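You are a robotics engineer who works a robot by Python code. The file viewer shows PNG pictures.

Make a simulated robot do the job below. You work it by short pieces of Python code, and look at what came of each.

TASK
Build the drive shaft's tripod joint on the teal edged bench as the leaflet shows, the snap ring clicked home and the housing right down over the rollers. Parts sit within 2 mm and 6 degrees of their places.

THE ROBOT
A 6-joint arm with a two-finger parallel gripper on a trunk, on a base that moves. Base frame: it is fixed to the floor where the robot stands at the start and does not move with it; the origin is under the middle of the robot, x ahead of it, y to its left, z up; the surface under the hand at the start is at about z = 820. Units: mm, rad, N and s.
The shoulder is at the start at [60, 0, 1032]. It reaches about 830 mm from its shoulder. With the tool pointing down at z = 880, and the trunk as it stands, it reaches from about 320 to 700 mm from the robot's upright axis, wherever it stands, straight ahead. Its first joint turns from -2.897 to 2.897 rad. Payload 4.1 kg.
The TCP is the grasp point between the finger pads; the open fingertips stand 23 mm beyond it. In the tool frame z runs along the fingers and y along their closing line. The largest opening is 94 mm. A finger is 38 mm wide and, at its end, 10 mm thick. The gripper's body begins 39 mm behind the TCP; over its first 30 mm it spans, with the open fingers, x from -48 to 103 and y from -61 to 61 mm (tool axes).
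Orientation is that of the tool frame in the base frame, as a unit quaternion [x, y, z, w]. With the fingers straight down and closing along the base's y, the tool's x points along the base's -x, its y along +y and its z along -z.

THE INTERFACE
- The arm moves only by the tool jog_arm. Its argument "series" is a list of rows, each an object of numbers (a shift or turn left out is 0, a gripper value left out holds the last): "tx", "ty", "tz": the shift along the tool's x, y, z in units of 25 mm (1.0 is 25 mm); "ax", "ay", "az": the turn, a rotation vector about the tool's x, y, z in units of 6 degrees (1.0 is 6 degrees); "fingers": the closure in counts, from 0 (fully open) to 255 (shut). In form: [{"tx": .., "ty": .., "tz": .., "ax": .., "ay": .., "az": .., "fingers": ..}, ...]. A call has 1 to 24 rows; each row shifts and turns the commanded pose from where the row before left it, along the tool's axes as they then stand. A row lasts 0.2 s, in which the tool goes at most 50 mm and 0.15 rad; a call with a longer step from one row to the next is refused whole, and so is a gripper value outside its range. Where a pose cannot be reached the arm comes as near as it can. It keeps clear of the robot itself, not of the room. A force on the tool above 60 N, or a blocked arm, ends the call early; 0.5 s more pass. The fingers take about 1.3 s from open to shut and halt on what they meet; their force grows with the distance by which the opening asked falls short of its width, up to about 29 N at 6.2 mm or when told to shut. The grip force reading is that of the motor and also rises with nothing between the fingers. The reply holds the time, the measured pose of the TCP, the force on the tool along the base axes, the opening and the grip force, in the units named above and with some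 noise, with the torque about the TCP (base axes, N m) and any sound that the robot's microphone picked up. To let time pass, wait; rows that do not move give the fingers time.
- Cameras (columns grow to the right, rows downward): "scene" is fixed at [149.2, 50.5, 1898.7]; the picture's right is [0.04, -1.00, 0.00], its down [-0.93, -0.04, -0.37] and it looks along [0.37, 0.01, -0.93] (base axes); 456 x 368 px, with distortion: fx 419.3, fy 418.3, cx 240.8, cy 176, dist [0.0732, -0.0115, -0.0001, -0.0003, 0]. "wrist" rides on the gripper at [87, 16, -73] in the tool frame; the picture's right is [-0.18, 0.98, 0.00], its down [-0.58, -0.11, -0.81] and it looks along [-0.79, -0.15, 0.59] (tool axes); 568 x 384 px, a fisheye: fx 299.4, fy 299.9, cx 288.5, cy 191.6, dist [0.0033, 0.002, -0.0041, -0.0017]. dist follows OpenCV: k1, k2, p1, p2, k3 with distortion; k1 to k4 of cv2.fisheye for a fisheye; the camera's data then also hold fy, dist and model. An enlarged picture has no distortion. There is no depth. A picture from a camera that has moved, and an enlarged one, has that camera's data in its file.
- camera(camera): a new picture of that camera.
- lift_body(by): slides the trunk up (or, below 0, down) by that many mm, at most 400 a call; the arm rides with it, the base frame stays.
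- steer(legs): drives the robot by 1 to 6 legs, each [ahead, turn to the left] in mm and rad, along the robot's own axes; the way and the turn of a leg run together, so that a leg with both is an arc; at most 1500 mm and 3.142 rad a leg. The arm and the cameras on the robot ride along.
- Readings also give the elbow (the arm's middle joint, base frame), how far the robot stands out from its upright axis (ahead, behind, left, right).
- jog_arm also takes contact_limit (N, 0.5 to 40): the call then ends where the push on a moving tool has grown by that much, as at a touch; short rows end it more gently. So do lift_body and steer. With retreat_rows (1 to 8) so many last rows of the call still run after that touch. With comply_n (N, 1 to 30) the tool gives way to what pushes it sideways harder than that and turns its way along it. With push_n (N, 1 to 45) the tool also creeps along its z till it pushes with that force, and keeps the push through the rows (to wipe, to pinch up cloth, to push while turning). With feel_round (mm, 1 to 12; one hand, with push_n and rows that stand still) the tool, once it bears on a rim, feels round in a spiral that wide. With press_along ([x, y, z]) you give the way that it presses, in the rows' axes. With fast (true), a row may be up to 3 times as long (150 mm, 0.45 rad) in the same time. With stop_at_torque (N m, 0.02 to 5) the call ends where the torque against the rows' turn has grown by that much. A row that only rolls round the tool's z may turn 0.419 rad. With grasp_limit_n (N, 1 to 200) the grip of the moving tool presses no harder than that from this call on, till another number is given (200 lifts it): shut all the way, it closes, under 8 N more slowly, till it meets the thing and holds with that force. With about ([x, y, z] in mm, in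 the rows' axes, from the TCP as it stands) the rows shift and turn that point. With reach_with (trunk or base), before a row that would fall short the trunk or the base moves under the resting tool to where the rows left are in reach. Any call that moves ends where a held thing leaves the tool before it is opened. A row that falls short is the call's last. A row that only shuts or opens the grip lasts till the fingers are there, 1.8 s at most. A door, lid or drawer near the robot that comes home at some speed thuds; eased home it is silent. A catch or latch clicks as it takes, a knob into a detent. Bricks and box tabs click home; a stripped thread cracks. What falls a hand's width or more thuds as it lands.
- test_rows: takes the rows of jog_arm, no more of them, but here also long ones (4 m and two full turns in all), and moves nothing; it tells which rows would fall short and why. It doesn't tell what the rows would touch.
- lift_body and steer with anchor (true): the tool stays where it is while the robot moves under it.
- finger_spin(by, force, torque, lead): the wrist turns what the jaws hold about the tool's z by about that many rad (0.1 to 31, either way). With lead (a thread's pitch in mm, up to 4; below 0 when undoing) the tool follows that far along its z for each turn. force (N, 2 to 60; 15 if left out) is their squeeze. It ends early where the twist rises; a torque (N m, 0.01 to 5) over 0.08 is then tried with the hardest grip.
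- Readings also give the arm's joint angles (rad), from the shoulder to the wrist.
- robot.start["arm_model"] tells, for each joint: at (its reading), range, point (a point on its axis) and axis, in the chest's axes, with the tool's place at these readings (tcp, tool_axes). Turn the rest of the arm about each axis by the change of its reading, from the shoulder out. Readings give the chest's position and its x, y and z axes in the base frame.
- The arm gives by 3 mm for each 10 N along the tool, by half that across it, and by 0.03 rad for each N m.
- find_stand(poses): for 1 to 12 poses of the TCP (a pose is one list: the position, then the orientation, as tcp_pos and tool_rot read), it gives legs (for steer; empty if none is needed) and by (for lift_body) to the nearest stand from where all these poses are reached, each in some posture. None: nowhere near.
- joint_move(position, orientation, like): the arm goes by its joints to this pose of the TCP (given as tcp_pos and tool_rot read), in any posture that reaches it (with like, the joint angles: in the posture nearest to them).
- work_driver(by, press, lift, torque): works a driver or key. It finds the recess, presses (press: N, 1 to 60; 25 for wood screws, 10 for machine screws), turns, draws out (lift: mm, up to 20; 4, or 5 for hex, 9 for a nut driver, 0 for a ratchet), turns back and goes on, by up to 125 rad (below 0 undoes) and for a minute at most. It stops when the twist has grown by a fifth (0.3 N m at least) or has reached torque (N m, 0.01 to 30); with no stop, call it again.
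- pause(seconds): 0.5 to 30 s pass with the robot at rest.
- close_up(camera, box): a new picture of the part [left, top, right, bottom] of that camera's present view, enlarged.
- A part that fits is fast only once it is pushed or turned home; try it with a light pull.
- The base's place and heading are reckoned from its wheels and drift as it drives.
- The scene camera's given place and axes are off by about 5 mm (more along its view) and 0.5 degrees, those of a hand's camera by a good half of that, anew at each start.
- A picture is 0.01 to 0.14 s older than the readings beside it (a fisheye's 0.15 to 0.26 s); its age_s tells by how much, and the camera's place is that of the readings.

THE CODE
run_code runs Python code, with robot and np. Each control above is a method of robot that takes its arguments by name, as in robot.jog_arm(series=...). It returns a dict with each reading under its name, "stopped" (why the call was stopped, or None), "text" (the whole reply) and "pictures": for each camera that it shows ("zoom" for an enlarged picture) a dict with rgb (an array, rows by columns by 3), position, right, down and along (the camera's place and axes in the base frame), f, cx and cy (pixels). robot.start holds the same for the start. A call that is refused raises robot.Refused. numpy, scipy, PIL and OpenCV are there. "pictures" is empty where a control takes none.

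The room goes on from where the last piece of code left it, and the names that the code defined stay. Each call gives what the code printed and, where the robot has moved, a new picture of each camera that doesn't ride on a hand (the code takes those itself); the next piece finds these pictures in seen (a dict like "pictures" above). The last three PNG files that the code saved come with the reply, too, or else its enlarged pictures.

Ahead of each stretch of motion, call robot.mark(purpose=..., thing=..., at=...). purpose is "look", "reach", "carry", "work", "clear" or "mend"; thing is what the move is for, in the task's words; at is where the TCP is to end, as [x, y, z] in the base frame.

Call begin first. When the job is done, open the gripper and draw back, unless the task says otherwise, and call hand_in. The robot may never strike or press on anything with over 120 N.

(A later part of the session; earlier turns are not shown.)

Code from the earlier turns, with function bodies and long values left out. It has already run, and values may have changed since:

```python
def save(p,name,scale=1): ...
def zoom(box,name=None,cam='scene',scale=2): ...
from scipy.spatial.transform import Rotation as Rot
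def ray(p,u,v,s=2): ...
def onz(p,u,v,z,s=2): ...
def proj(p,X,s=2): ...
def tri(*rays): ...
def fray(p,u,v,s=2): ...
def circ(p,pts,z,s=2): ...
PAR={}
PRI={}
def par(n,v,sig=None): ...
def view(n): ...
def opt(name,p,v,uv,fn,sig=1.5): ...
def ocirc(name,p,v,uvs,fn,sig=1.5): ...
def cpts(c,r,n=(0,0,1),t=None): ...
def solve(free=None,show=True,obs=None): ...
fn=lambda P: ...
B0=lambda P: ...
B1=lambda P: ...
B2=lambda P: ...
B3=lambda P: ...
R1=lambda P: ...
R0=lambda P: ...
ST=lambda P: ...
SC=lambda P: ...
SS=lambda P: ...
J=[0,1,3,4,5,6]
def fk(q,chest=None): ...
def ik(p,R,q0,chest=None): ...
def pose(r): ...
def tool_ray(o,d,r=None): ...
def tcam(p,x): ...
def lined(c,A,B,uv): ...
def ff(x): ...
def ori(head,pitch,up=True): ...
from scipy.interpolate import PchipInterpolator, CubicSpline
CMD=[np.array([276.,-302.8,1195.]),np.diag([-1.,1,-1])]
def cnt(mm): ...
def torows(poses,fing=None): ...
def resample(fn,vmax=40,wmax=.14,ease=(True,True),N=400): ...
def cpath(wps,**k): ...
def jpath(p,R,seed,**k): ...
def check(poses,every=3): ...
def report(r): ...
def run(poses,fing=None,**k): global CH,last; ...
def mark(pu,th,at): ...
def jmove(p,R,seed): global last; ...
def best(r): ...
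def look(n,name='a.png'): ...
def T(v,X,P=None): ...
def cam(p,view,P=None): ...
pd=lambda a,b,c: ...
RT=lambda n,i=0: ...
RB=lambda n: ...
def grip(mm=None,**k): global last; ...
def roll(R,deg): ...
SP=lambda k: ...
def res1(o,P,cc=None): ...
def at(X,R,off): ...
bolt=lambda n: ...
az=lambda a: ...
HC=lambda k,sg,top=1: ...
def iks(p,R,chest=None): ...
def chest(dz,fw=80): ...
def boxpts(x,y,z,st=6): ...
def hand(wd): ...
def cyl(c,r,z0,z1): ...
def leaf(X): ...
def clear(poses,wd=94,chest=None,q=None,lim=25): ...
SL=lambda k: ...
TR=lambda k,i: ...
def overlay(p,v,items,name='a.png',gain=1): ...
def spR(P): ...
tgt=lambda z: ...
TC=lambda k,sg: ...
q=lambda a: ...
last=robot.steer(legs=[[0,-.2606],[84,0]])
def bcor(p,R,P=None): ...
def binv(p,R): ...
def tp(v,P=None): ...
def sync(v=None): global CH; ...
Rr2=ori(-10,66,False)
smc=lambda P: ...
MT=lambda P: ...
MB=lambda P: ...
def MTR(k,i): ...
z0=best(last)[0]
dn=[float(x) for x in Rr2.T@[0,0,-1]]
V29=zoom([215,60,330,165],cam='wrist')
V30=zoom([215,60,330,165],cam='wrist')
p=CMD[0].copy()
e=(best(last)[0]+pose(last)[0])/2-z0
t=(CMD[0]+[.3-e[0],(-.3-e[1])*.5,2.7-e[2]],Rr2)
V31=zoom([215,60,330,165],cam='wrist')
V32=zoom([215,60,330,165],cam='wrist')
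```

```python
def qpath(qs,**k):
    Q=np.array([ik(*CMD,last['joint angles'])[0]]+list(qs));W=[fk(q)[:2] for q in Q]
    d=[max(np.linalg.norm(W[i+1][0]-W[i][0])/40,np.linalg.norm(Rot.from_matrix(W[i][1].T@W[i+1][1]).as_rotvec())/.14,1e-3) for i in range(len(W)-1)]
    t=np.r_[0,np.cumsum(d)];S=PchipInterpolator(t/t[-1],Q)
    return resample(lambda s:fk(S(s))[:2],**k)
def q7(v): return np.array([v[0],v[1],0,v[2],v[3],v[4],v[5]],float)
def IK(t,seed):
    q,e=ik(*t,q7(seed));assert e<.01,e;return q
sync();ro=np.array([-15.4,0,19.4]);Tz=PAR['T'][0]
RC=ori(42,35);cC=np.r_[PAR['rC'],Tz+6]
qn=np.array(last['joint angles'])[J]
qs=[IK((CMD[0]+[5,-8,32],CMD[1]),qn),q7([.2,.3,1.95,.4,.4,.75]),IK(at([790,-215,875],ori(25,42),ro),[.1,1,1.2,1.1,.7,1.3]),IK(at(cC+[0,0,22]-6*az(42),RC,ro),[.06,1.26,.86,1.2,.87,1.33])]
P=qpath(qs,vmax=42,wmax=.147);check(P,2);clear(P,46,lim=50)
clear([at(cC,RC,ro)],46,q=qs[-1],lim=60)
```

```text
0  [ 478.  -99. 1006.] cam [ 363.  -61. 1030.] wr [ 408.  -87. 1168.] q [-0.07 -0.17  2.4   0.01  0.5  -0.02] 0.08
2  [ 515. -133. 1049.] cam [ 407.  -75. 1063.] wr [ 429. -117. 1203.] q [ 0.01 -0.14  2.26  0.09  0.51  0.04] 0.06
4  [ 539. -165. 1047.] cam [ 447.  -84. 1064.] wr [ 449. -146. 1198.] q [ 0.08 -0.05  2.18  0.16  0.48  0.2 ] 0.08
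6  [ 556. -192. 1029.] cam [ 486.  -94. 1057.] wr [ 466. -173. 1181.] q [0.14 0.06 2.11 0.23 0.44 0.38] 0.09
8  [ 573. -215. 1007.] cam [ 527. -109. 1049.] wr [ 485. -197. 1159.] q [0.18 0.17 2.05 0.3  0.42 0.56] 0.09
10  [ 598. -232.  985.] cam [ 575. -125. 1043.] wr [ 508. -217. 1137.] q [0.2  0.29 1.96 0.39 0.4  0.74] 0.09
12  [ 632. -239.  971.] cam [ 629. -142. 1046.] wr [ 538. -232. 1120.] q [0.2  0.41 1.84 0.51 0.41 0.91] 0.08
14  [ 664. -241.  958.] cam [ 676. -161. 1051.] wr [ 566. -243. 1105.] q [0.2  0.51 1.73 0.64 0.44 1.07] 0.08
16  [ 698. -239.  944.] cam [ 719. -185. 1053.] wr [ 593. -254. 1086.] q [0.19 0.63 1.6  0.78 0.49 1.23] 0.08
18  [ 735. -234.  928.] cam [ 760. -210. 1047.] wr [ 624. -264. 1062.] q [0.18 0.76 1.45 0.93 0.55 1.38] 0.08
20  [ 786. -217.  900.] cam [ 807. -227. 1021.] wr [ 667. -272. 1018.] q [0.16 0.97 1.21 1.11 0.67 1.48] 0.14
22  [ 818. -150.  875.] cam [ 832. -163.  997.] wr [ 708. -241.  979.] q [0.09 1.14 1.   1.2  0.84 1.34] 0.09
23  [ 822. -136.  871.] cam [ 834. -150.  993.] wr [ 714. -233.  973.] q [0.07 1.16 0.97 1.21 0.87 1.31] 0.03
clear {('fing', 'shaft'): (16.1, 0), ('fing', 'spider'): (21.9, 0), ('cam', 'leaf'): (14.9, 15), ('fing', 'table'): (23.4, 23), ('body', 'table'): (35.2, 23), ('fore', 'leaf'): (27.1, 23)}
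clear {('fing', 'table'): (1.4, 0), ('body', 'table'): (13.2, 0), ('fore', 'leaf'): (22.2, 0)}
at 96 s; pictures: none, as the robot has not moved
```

```python
qs[1]=q7([.31,.33,1.92,.45,.4,.85]);qs[0]=IK((CMD[0]+[6,-8,22],CMD[1]),qn)
P=qpath(qs,vmax=44,wmax=.149);print(len(P));clear(P,46,lim=50)
mark('clear','snap ring',CMD[0]);grip(44,grasp_limit_n=200)
mark('reach','roller',P[-1][0])
run(P);print(last['joint angles'])
look('v33');V33=zoom([170,20,400,200],cam='wrist');overlay(V33,'v33',[RT('rC')(PAR),RT('rC',2)(PAR)],'b.png');Z=zoom([280,175,335,230],'c.png')
```

```text
24
clear {('fing', 'shaft'): (15.6, 0), ('fing', 'spider'): (21.7, 0), ('fing', 'table'): (23.4, 23), ('body', 'table'): (35.2, 23), ('fore', 'leaf'): (27.1, 23)}
t 96.7 tcp [475.6 -93.4 985.5] d [-0.4   1.46 -0.3 ] dR [-3. -1.  1.] F [0.0, -0.4, 0.7] M [0.0, -0.02, 0.01] w 44.3 0.1 stop: None
{'mean force': [0.02, 0.09, 0.09], "joints allow a turn about the tool's z of": [2.967, -2.967]}
t 102.0 tcp [ 820.4 -133.9  871.3] d [-1.52  2.28  0.04] dR [-5.  3.  1.] F [0.0, 0.0, 0.1] M [0.0, 0.03, 0.0] w 44.3 0.0 stop: None
{"joints allow a turn about the tool's z of": [1.571, -4.189]}
[0.072, 1.159, 0.0, 0.976, 1.201, 0.869, 1.309]
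v33 [ 820.09 -133.96  871.32] cam in tool [ 88.08  16.14 -75.42] tcp-best [ 0.31  0.06 -0.02] [-0.8 -1.1 -0.1]
at 102 s; pictures: scene, a.png, b.png, c.png
```

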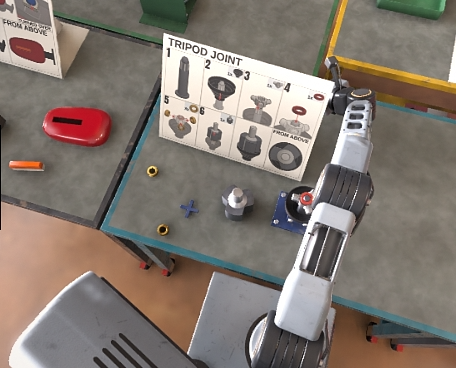

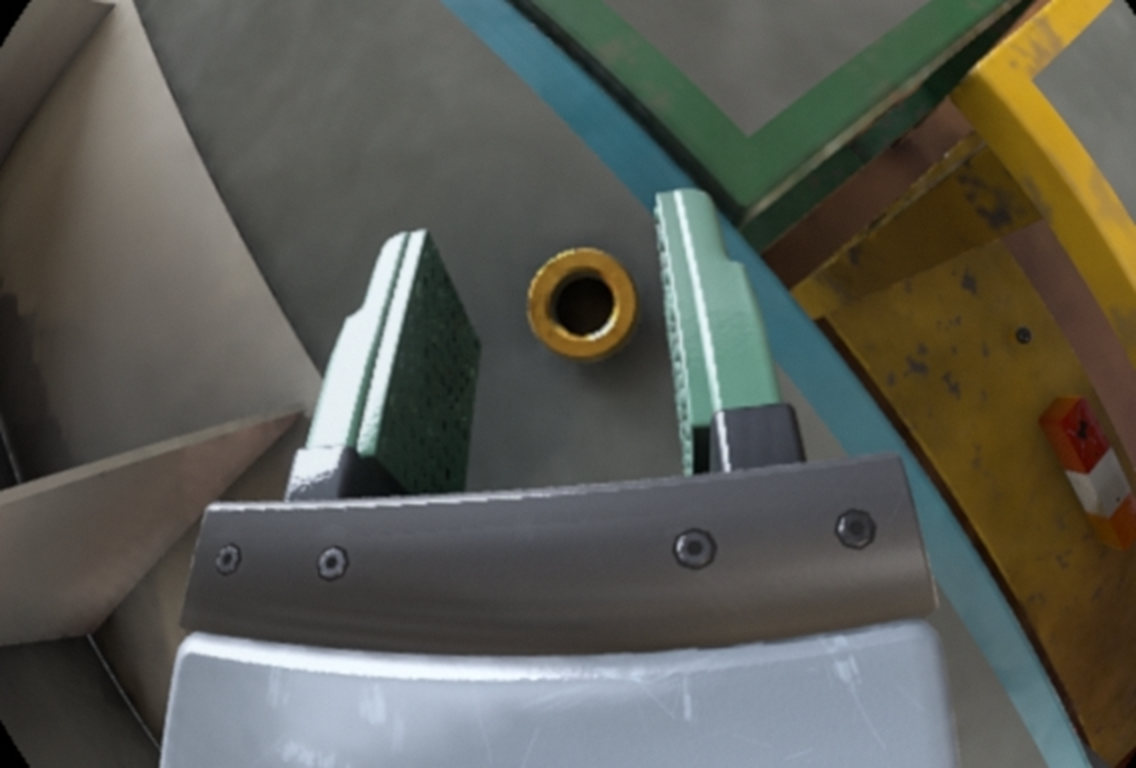

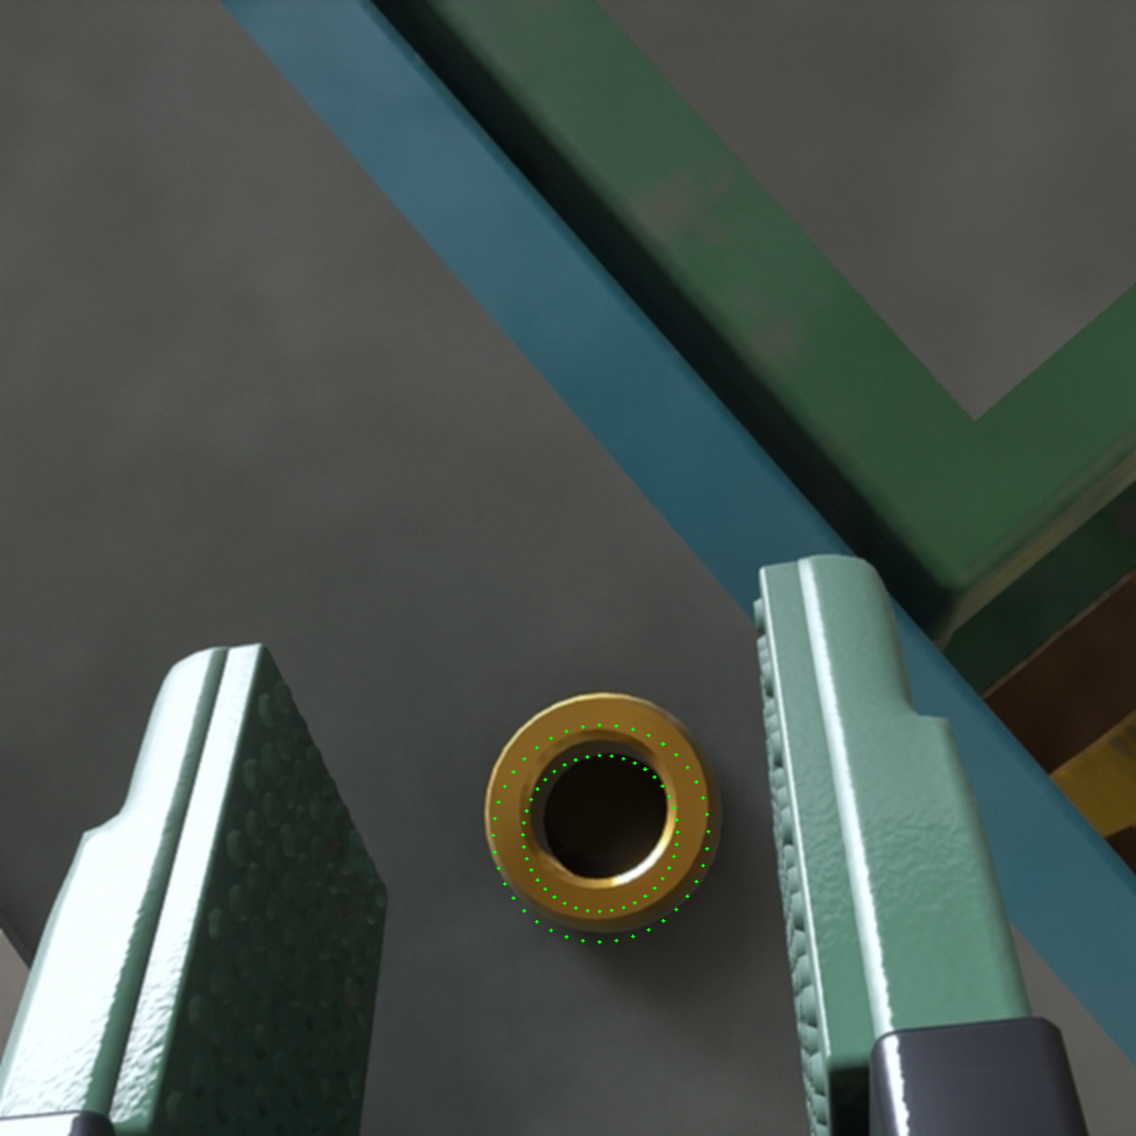

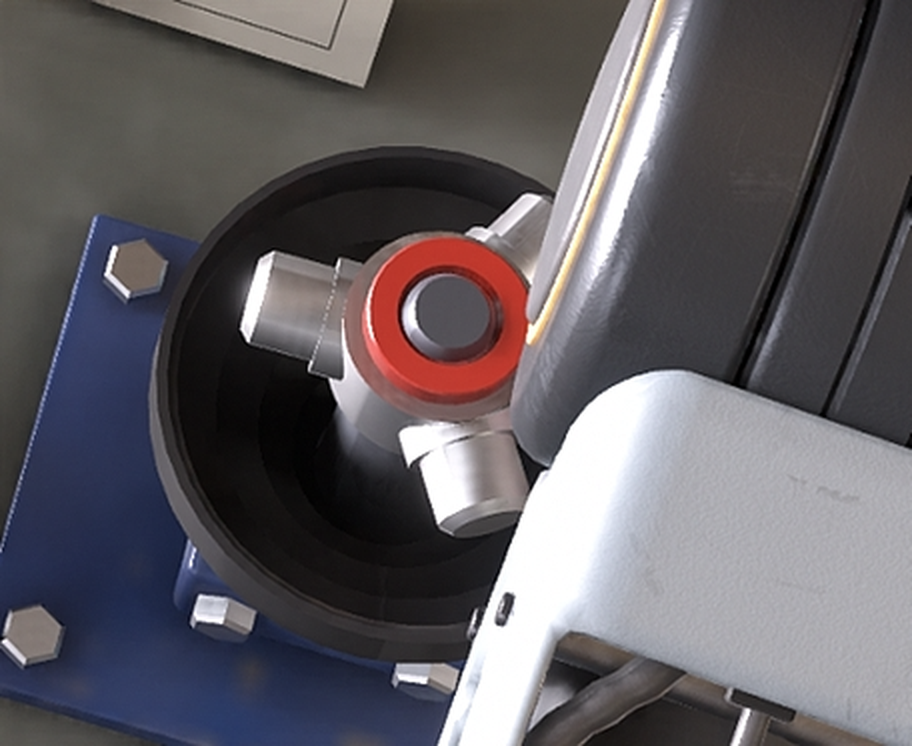

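```python
def view(n): par(n,np.zeros(6),[.9,.9,.7,.003,.003,.003])
view('v33')
V33b=zoom([250,110,335,195],cam='wrist')
ocirc('rCi',V33,'v33',[(524,808),(601,729),(679,806),(602,886)],RT('rC',2),2)
ocirc('rC',V33,'v33',[(492,808),(601,698),(709,806),(602,917)],RT('rC'),2)
solve(show=['base','rC','rold','v33','v17','v14','T','wrist']);print(PAR['base'][2])
overlay(V33b,'v33',[RT('rC')(PAR),RT('rC',2)(PAR),(np.r_[PAR['rC'],PAR['T']+6],15),(np.r_[PAR['rC'],PAR['T']+1],8.7)],gain=1.3)
print(T('v33',ro)-np.r_[PAR['rC'],PAR['T']+6])
```

```text
wrist [ 87.1   20.17 -70.12  -3.85   2.42  -1.51] +- [0.27 0.17 0.34 1.04 1.   0.98]
T [819.48] +- [0.37]
rC [ 832.41 -127.14] +- [0.72 0.48]
rold [13.49 11.69  9.67  8.2 ] +- [   0.1     0.31    0.1  1000.  ]
base [ 0.57 -1.64 -0.  ] +- [0.51 1.06 0.  ]
v14 [ 0.26  1.   -0.53  0.3  -0.   -0.02] +- [0.42 0.44 0.4  1.5  1.49 1.5 ]
v17 [-0.   -0.46 -0.03 -0.85  0.08  0.03] +- [0.41 0.48 0.28 1.53 1.45 1.49]
v33 [-1.58 -1.23 -0.25 -0.55  0.61 -0.03] +- [0.71 0.56 0.66 3.   3.01 3.  ]
bad [('B0', 'scene', 3.6), ('B1', 'scene', 2.4), ('padS', 'scene', 2.7), ('padS', 'scene', 2.1), ('B2', 'v1', 2.1), ('spl', 'scene', 2.4), ('hc', 'v5', 3.4), ('ring', 'v8', 2.7), ('tc', 'v10', 2.9), ('SS', 'v10', 4.0), ('padS', 'scene', 2.2), ('MT', 'v17', 3.1), ('MT', 'v12', 2.4)]
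-1.988577472333791e-05
[-8.21 -5.09 21.8 ]
at 102 s; pictures: a.png
```

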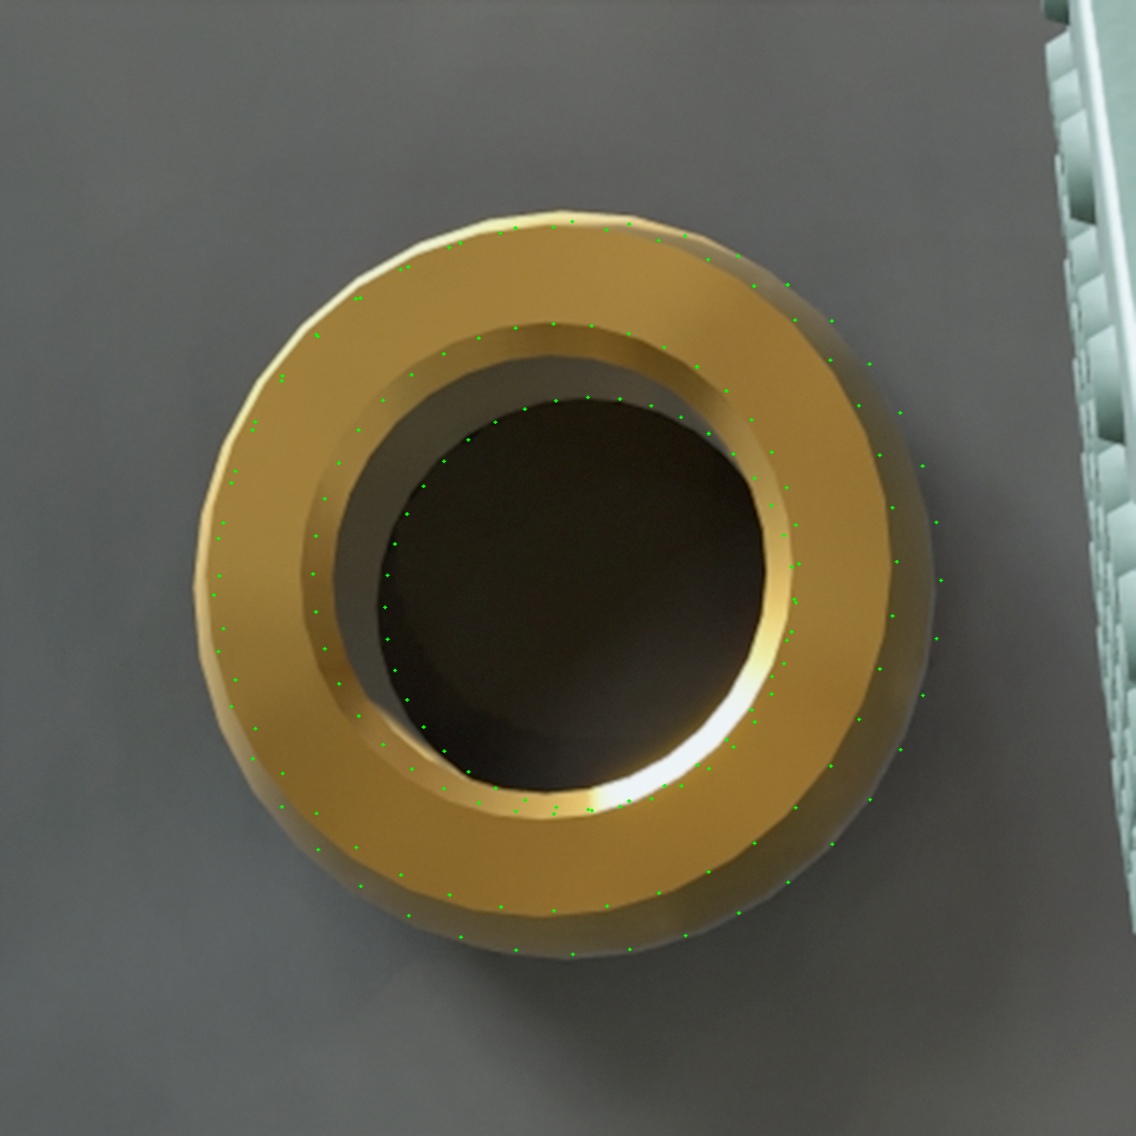

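```python
def pick(v,n,R,dz=-.4):
    sync(v);CMD[1]=R;p=CMD[0].copy();d=np.r_[PAR[n],PAR['T']+6+dz]-T(v,ro)
    mark('reach','roller',p+d)
    run([(p+d*np.array([min(1,s*1.3),min(1,s*1.3),s]),R) for s in (.18,.4,.62,.8,.9,.96,1)],cnt(40),contact_limit=3)
pick('v33','rC',RC)
look('v34',None);V34=zoom([235,115,345,225],cam='wrist');overlay(V34,'v34',[RT('rC')(PAR),RT('rC',2)(PAR),T('v34',ro)],'a.png',gain=1.3)
print(T('v34',ro)-np.r_[PAR['rC'],PAR['T']+6])
```

```text
t 103.8 tcp [ 827.7 -130.4  849.8] d [0.42 1.35 0.93] dR [-5.  3.  1.] F [0.4, -0.9, -0.9] M [-0.02, 0.0, -0.02] w 40.4 0.0 stop: None
{"joints allow a turn about the tool's z of": [1.571, -4.189]}
v34 [ 828.35 -129.11  848.87] cam in tool [ 89.16  18.16 -73.94] tcp-best [-0.65 -1.29  0.93] [ 0.2 -0.2 -1.6]
[ 1.66  0.98 -0.39]
at 104 s; pictures: scene, a.png
```

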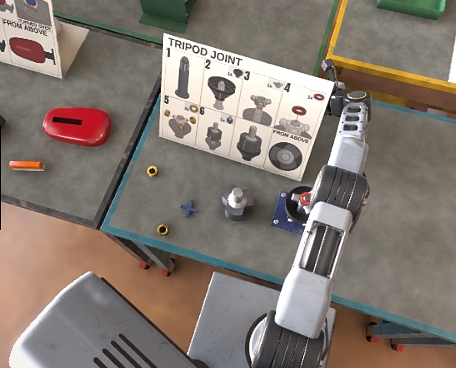

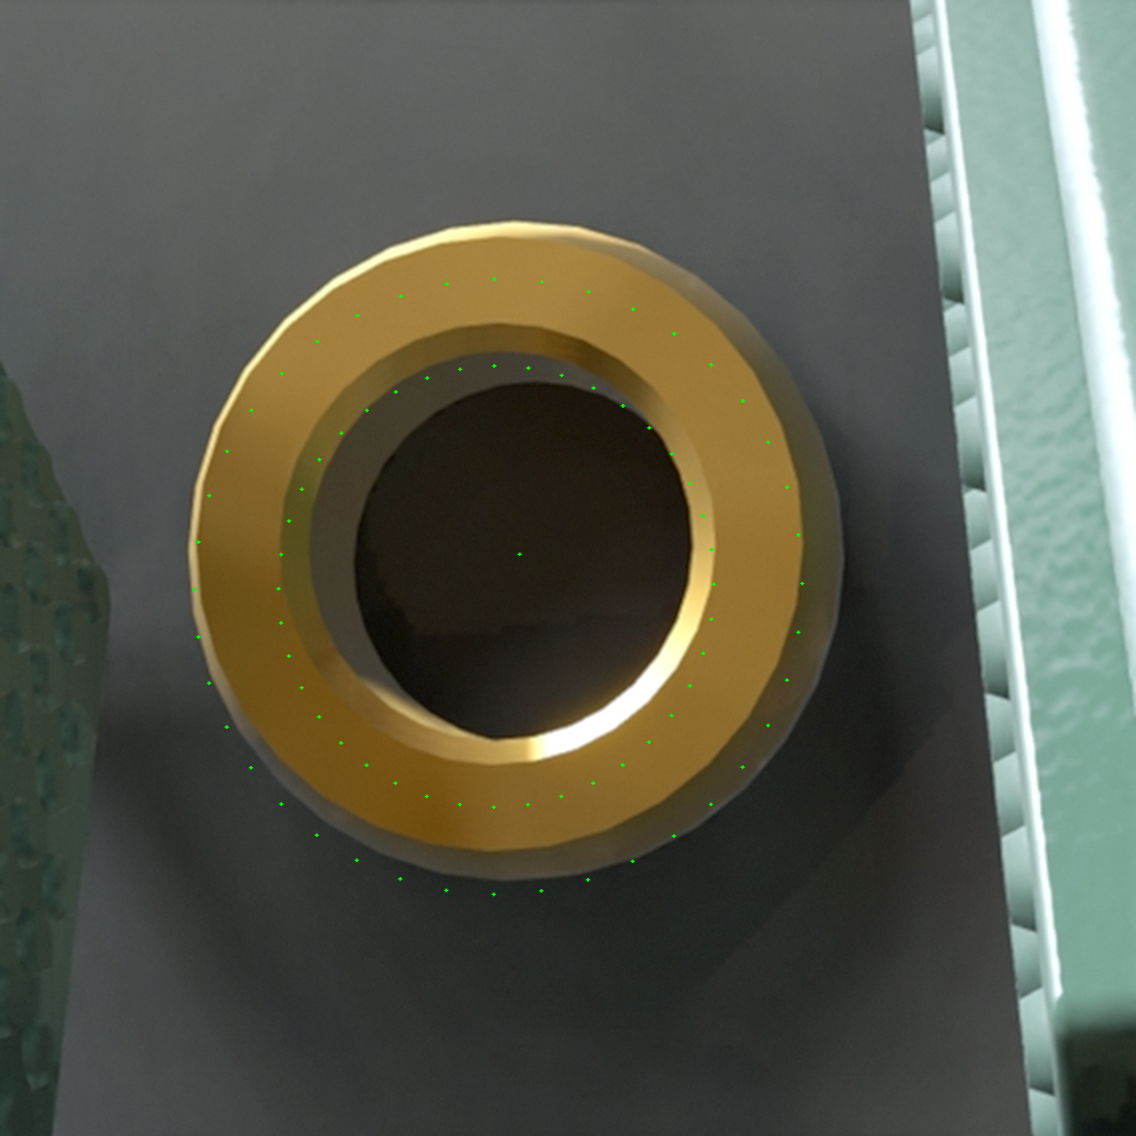

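```python
grip()
look('v35',None);V35=zoom([235,115,345,225],cam='wrist');overlay(V35,'v35',[T('v35',ro)],'a.png',gain=1.3)
def pin(a,r): return smc(PAR)+[0,0,PAR['trun'][4]]+r*az(a)
sync();R75=ori(75.4+180,55,False);qn=np.array(last['joint angles'])[J]
qe=IK(at(pin(75.4,50),R75,ro),[-.55,.33,2.05,-.56,1.17,2.45])
qs=[IK((CMD[0]+[-8,-12,25],CMD[1]),qn),IK(at([775,-235,900],ori(20,45),ro),[.1,1,1.2,1.1,.7,1.3]),q7([.25,.42,1.65,.55,.85,1.8]),q7([-.15,.2,1.85,-.1,1.25,2.2]),IK(at(pin(75.4,52)+[0,0,38],R75,ro),qe[J]),qe]
P=qpath(qs,vmax=44,wmax=.147);check(P,3);clear(P,30,lim=50)
clear([at(pin(75.4,r),R75,ro) for r in (50,40,26)],30,q=qe)
```

```text
t 104.5 tcp [ 827.8 -130.4  849.8] d [0.52 1.35 0.93] dR [-5.  3.  1.] F [0.2, 0.6, 0.0] M [-0.01, 0.01, 0.0] w 28.9 28.9 stop: None
{'mean force': [0.2, -0.23, 0.11], "joints allow a turn about the tool's z of": [1.571, -4.189]}
v35 [ 828.63 -129.2   849.43] cam in tool [ 88.7   18.12 -73.6 ] tcp-best [-0.83 -1.2   0.37] [ 0.6  1.2 -1.6]
0  [ 823. -139.  868.] cam [ 836. -152.  990.] wr [ 716. -236.  970.] q [0.08 1.18 0.94 1.19 0.88 1.32] 0.05
3  [ 784. -227.  915.] cam [ 808. -238. 1035.] wr [ 665. -276. 1037.] q [0.17 0.93 1.21 1.03 0.66 1.59] 0.11
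6  [ 687. -239.  995.] cam [ 728. -236. 1111.] wr [ 589. -278. 1137.] q [0.24 0.57 1.53 0.73 0.75 1.74] 0.12
9  [ 588. -193. 1027.] cam [ 660. -167. 1123.] wr [ 547. -228. 1195.] q [0.18 0.32 1.73 0.34 0.99 1.92] 0.13
12  [ 534. -113. 1038.] cam [ 623.  -54. 1100.] wr [ 552. -117. 1214.] q [-0.07  0.21  1.82  0.01  1.22  2.14] 0.11
15  [ 509.  -56. 1017.] cam [ 582.   38. 1046.] wr [ 543.   -3. 1182.] q [-0.34  0.21  1.92 -0.3   1.26  2.28] 0.09
18  [485. -22. 968.] cam [533.  92. 967.] wr [ 511.   78. 1112.] q [-0.56  0.28  2.06 -0.55  1.21  2.44] 0.08
19  [486. -22. 951.] cam [534.  92. 951.] wr [ 511.   77. 1096.] q [-0.56  0.31  2.08 -0.56  1.17  2.46] 0.05
clear {('fing', 'table'): (20.5, 0), ('body', 'table'): (32.5, 0), ('fore', 'leaf'): (29.4, 0), ('fing', 'shaft'): (35.5, 19), ('fing', 'spider'): (13.4, 19), ('fing', 'boot'): (18.7, 19), ('cam', 'stem'): (28.1, 19)}
clear {('fing', 'boot'): (5.2, 2), ('fing', 'spider'): (-8.3, 2), ('cam', 'stem'): (20.8, 2), ('fing', 'shaft'): (13.8, 2)}
at 105 s; pictures: scene, a.png
```

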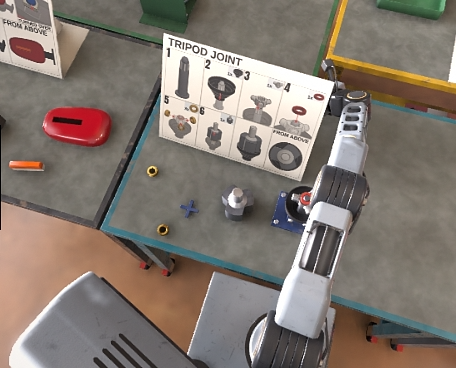

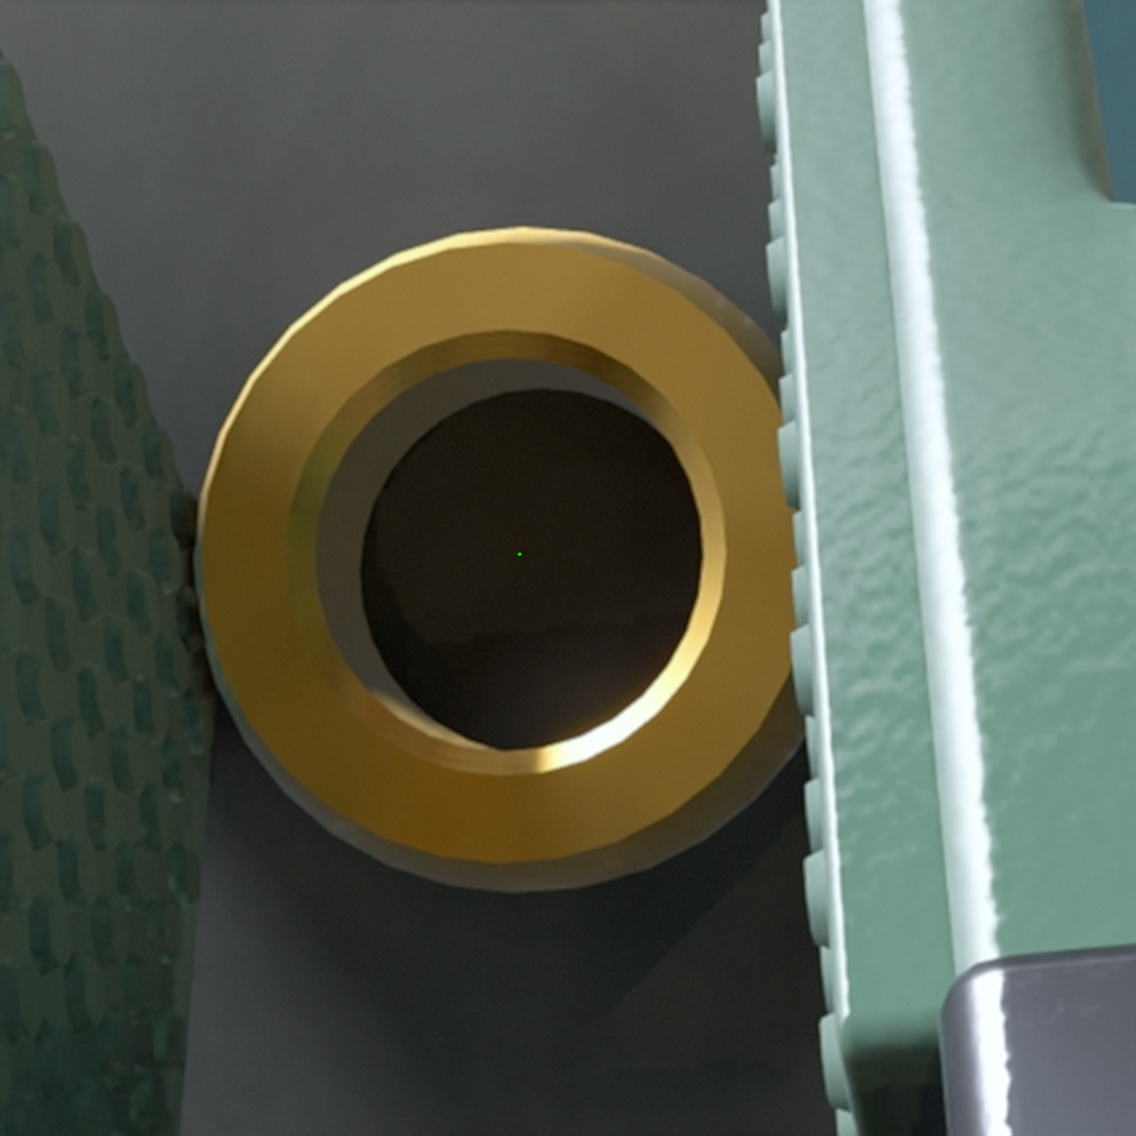

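```python
qs[-1]=IK(at(pin(75.4,47),R75,ro),qe[J]);P=qpath(qs,vmax=44,wmax=.147)
mark('carry','roller',P[-1][0]);run(P)
look('v36');V36=zoom([195,75,385,265],cam='wrist');overlay(V36,'v36',[MTR(0,4)(PAR),MTR(0,2)(PAR),ST(PAR),T('v36',ro)],'b.png',gain=1.3)
V36b=zoom([235,115,345,225],cam='wrist');overlay(V36b,'v36',[],'c.png',gain=1.3)
```

```text
t 109.0 tcp [485.3 -26.  952.6] d [ 0.47 -1.29  1.85] dR [5. 2. 3.] F [-0.4, 0.5, -0.3] M [0.02, 0.02, 0.02] w 28.9 28.7 stop: None
{"joints allow a turn about the tool's z of": [0.524, -5.411]}
v36 [484.95 -25.09 952.58] cam in tool [ 85.79  15.58 -73.21] tcp-best [ 0.35 -0.91  0.02] [ 0.9 -1.2  0.4]
at 109 s; pictures: scene, a.png, b.png, c.png
```

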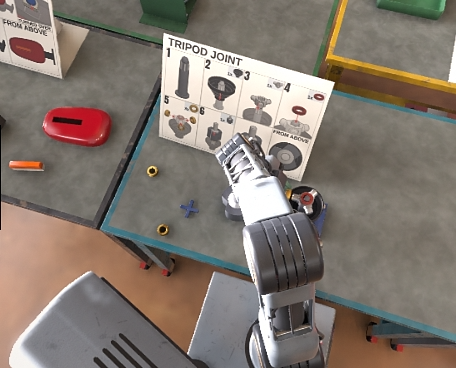

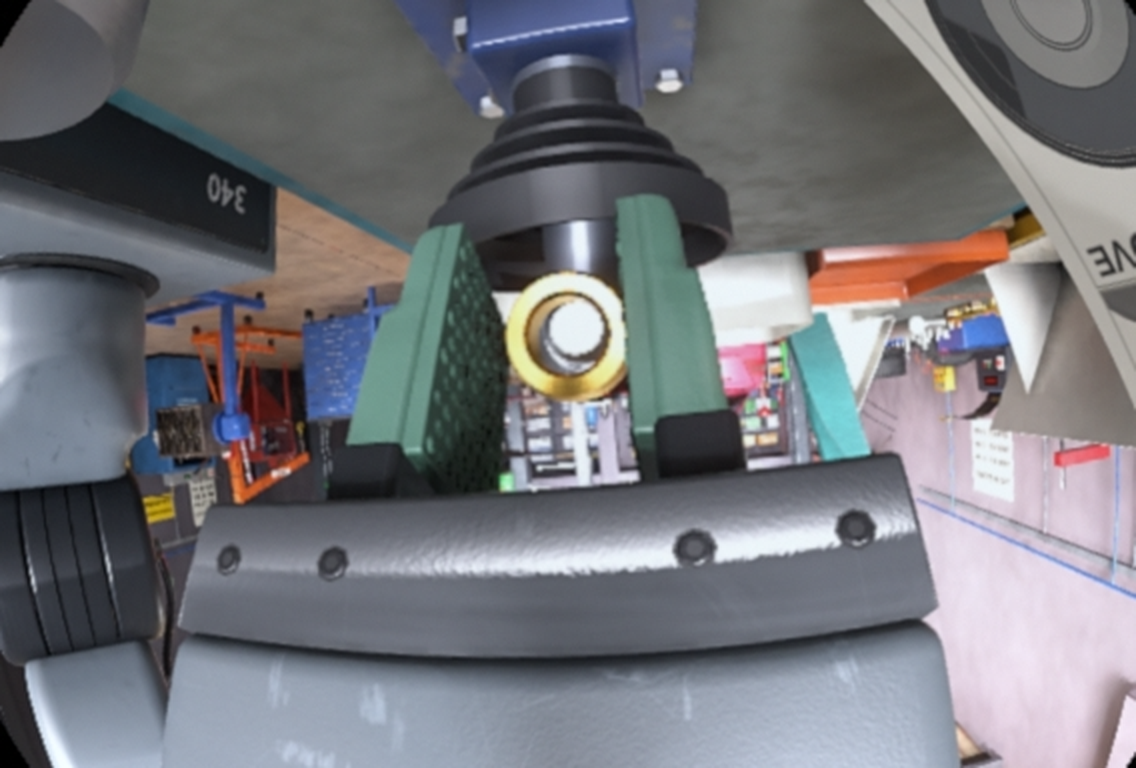

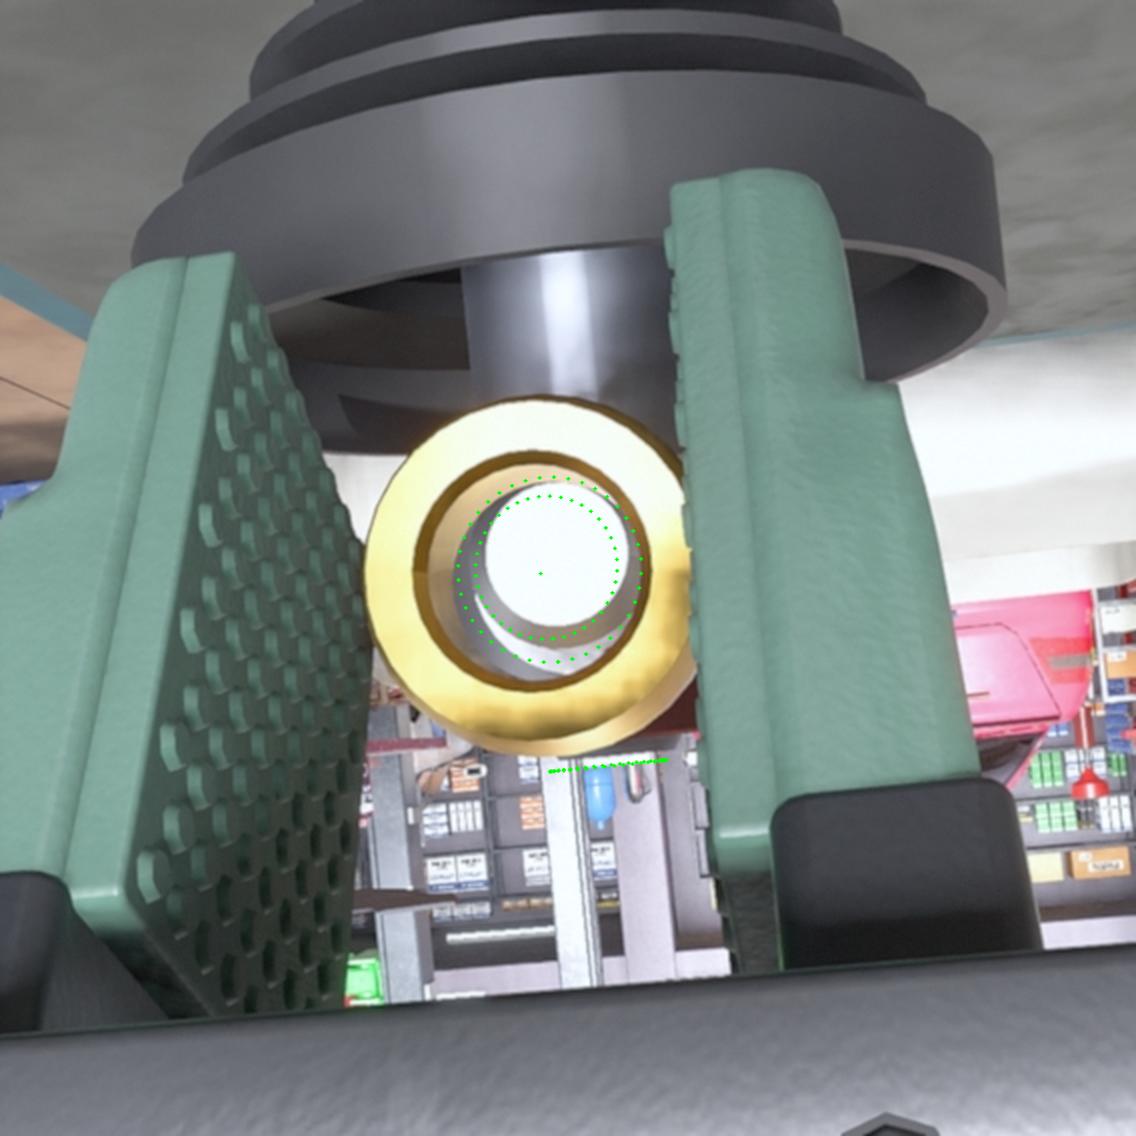

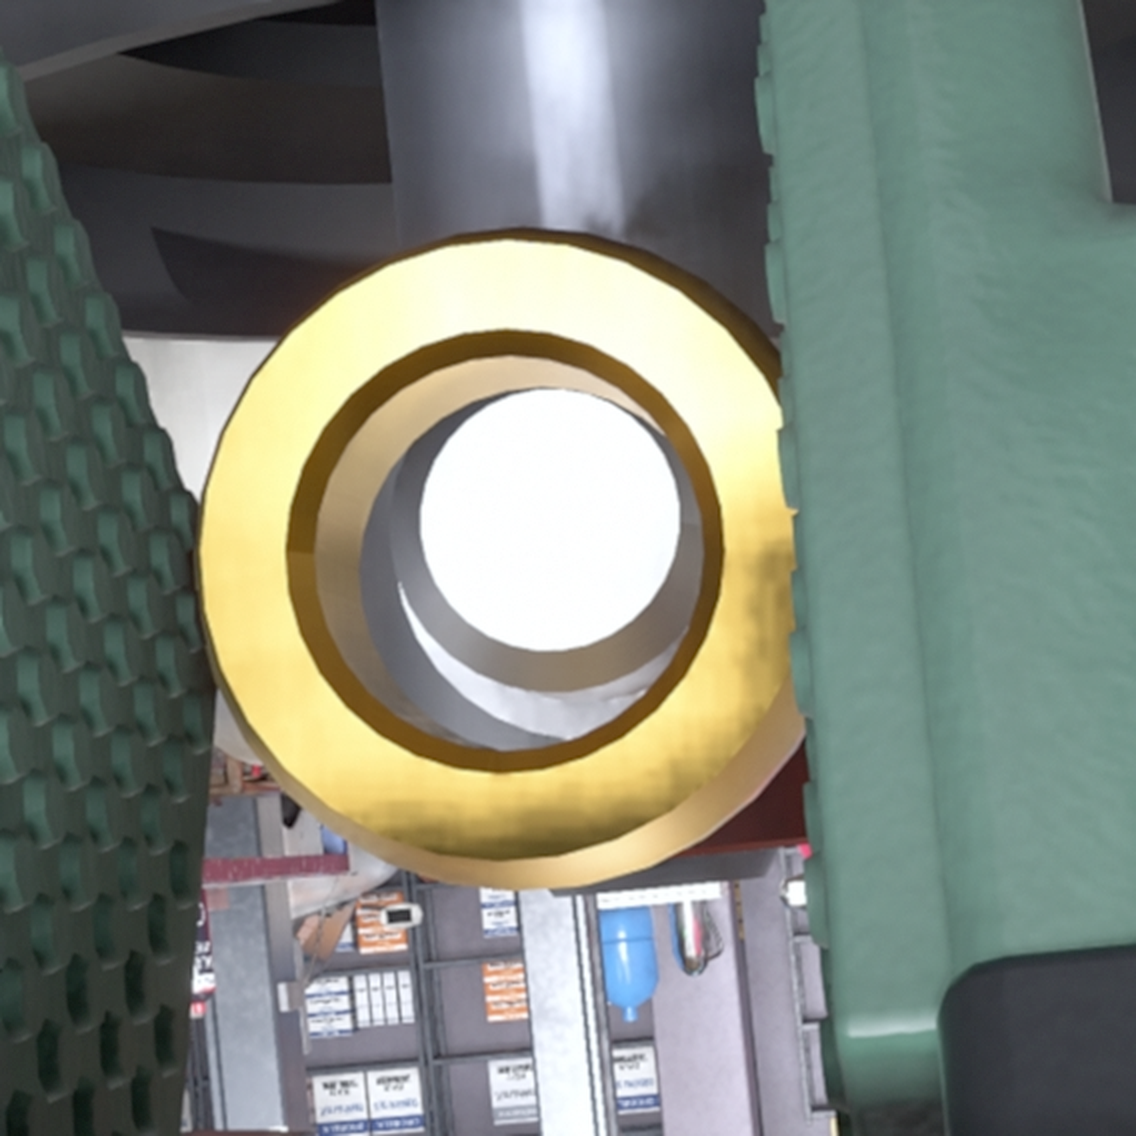

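```python
rax=ori(0,35).T@[0,0,-1.]   # roller axis in the tool, toward the hub
def fitroller(Z,ch,face,bore):
    par('rh',np.r_[ro,0,0],[1,.3,1,.02,.02])
    def A(P): 
        a=rax+P['rh'][3]*np.array([0,1,0])+P['rh'][4]*np.cross([0,1,0],rax);return a/np.linalg.norm(a)
    o=[('a','c',Z,'tool',np.array(ch,float),lambda P:(P['rh'][:3]-6*A(P),9.72,A(P)),1.5),('b','c',Z,'tool',np.array(face,float),lambda P:(P['rh'][:3]-6*A(P),13.6,A(P)),1.5),('c','c',Z,'tool',np.array(bore,float),lambda P:(P['rh'][:3]+5*A(P),8.72,A(P)),1.5)]
    solve(free=['rh'],obs=o,show=False);print('roller',PAR['rh'][:3],np.degrees(PAR['rh'][3:]),np.concatenate([res1(x,PAR) for x in o]).round(1))
    return PAR['rh'][:3].copy(),A(PAR)
def offs(v,k,c,a):
    h=-az(PAR['sm'][3]+120*k);l=np.cross([0,0,1],h);d=T(v,c)-MTR(k,4)(PAR)[0];w=tp(v)[1]@a
    print('centre to pin end: along',d@h,'left',d@l,'up',d[2],'axis yaw,pitch',np.degrees(w@l),np.degrees(w[2]));return d,h,l
rc,ra=fitroller(V36b,[(286,552),(505,329),(724,549),(503,772)],[(200,552),(505,238),(503,860)],[(360,570),(545,388),(400,456),(388,672)])
ocirc('te',V36b,'v36',[(420,520),(680,519),(550,651),(550,389)],MTR(0,4),1.5)
solve(free=['v36'],show=['v36'])
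d,h,l=offs('v36',0,rc,ra)
```

```text
roller [-15.47   0.19  18.96] [-0.18 -0.07] [-0.3 -0.7  0.   0.3  0.2  1.1 -0.2 -0.4 -0.4  0.4  0. ]
v36 [-1.17  0.07  0.98 -0.5   0.25 -0.34] +- [0.26 0.58 0.14 2.99 3.   2.99]
bad [('B0', 'scene', 3.6), ('B1', 'scene', 2.4), ('padS', 'scene', 2.7), ('padS', 'scene', 2.1), ('B2', 'v1', 2.1), ('spl', 'scene', 2.4), ('hc', 'v5', 3.4), ('ring', 'v8', 2.7), ('tc', 'v10', 2.9), ('SS', 'v10', 4.0), ('padS', 'scene', 2.2), ('MT', 'v17', 3.1), ('MT', 'v12', 2.4)]
centre to pin end: along -11.700182301050292 left 0.21718150353610097 up 3.1539768579723386 axis yaw,pitch -0.04209677524392095 -0.055310245878626436
at 109 s; pictures: none, as the robot has not moved
```

```python
def approach(v,R,d,h,l,to=-5.6,bias=-.1):
    sync(v);CMD[1]=R;p=CMD[0].copy();lat=-(d@l)*l+[0,0,bias-d[2]];a=to-d@h
    run([(p+lat*s+h*a*u,R) for s,u in ((.5,.2),(1,.55),(1,.85),(1,1))],contact_limit=4)
mark('work','roller',at(pin(75.4,26.1),R75,rc)[0])
approach('v36',R75,d,h,l)
look('v37',None);V37=zoom([235,115,345,225],cam='wrist');overlay(V37,'v37',[(T('v37',rc+5.6*ra),6.51,h)],'c.png',gain=1.3)
```

```text
t 110.1 tcp [482.8 -30.3 948.4] d [ 0.21  2.21 -1.9 ] dR [ 6.  5. -1.] F [0.0, 0.4, 0.4] M [-0.02, -0.01, -0.01] w 28.9 29.3 stop: None
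{"joints allow a turn about the tool's z of": [0.524, -5.411]}
v37 [482.75 -29.91 947.9 ] cam in tool [ 85.37  16.98 -73.81] tcp-best [ 0.05 -0.39  0.5 ] [ 0.6  0.6 -1.4]
at 110 s; pictures: scene, c.png
```

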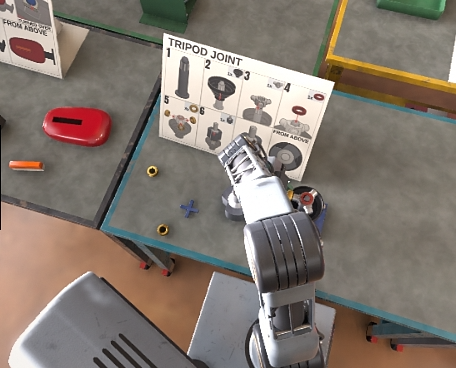

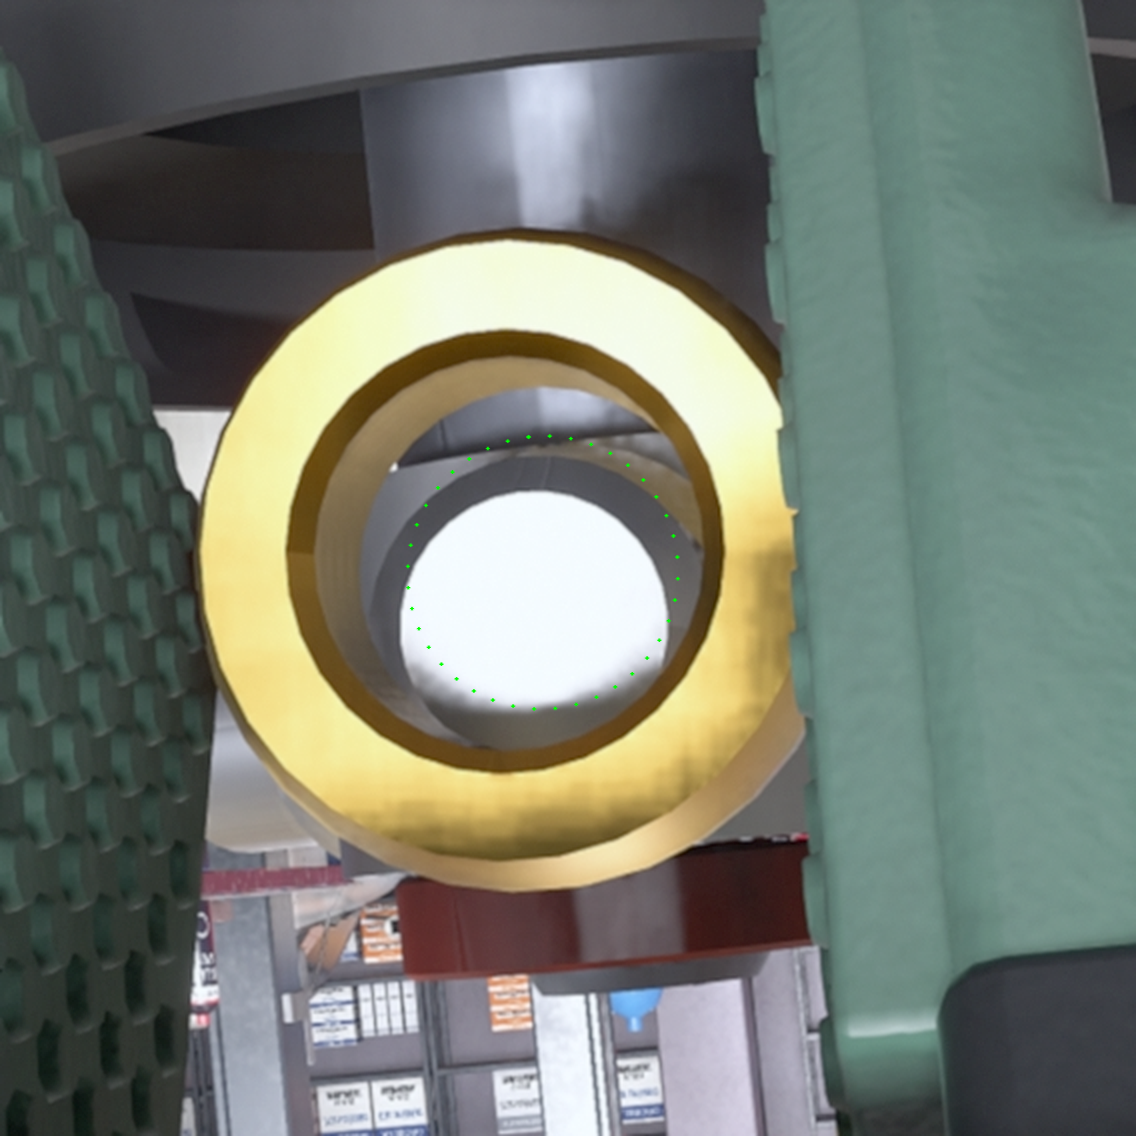

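```python
def fitpin(v,Z,pts,k):
    PRI[v]=(np.zeros(6),np.array([1.2,1.2,1.2,.003,.003,.003]))
    o=[('te','c',Z,v,np.array(pts,float),MTR(k,4),1.2)];solve(free=[v],obs=o,show=False);print(PAR[v][:3],res1(o[0],PAR))
    return offs(v,k,rc,ra)
d,h,l=fitpin('v37',V37,[(400,625),(669,622),(535,490),(440,529),(630,528)],0)
lat=-(d@l)*l+[0,0,-.15-d[2]]
run([(CMD[0]+lat*.5+h*.4,R75),(CMD[0]+lat*.9+h*1.2,R75)],contact_limit=4)
look('v38',None);V38=zoom([235,115,345,225],cam='wrist');overlay(V38,'v38',[(T('v38',rc+5*ra),6.51,h)],'c.png',gain=1.3)
```

```text
[ 0.24 -0.45  0.15] [-0.03 -0.03  0.51 -0.37 -0.34]
centre to pin end: along -6.350093074084016 left 0.7512142365446773 up -2.4035576265239342 axis yaw,pitch -0.1414023025984086 -0.17758074841461563
t 111.0 tcp [480.9 -31.  951.2] d [-0.74  2.5  -1.13] dR [ 6.  2. -0.] F [-0.7, -0.2, -0.3] M [0.03, 0.02, -0.01] w 28.9 29.1 stop: None
{"joints allow a turn about the tool's z of": [0.524, -5.411]}
v38 [481.86 -30.82 950.73] cam in tool [ 85.29  16.6  -72.43] tcp-best [-0.96 -0.18  0.47] [-0.3  0.1 -1.6]
at 111 s; pictures: scene, c.png
```

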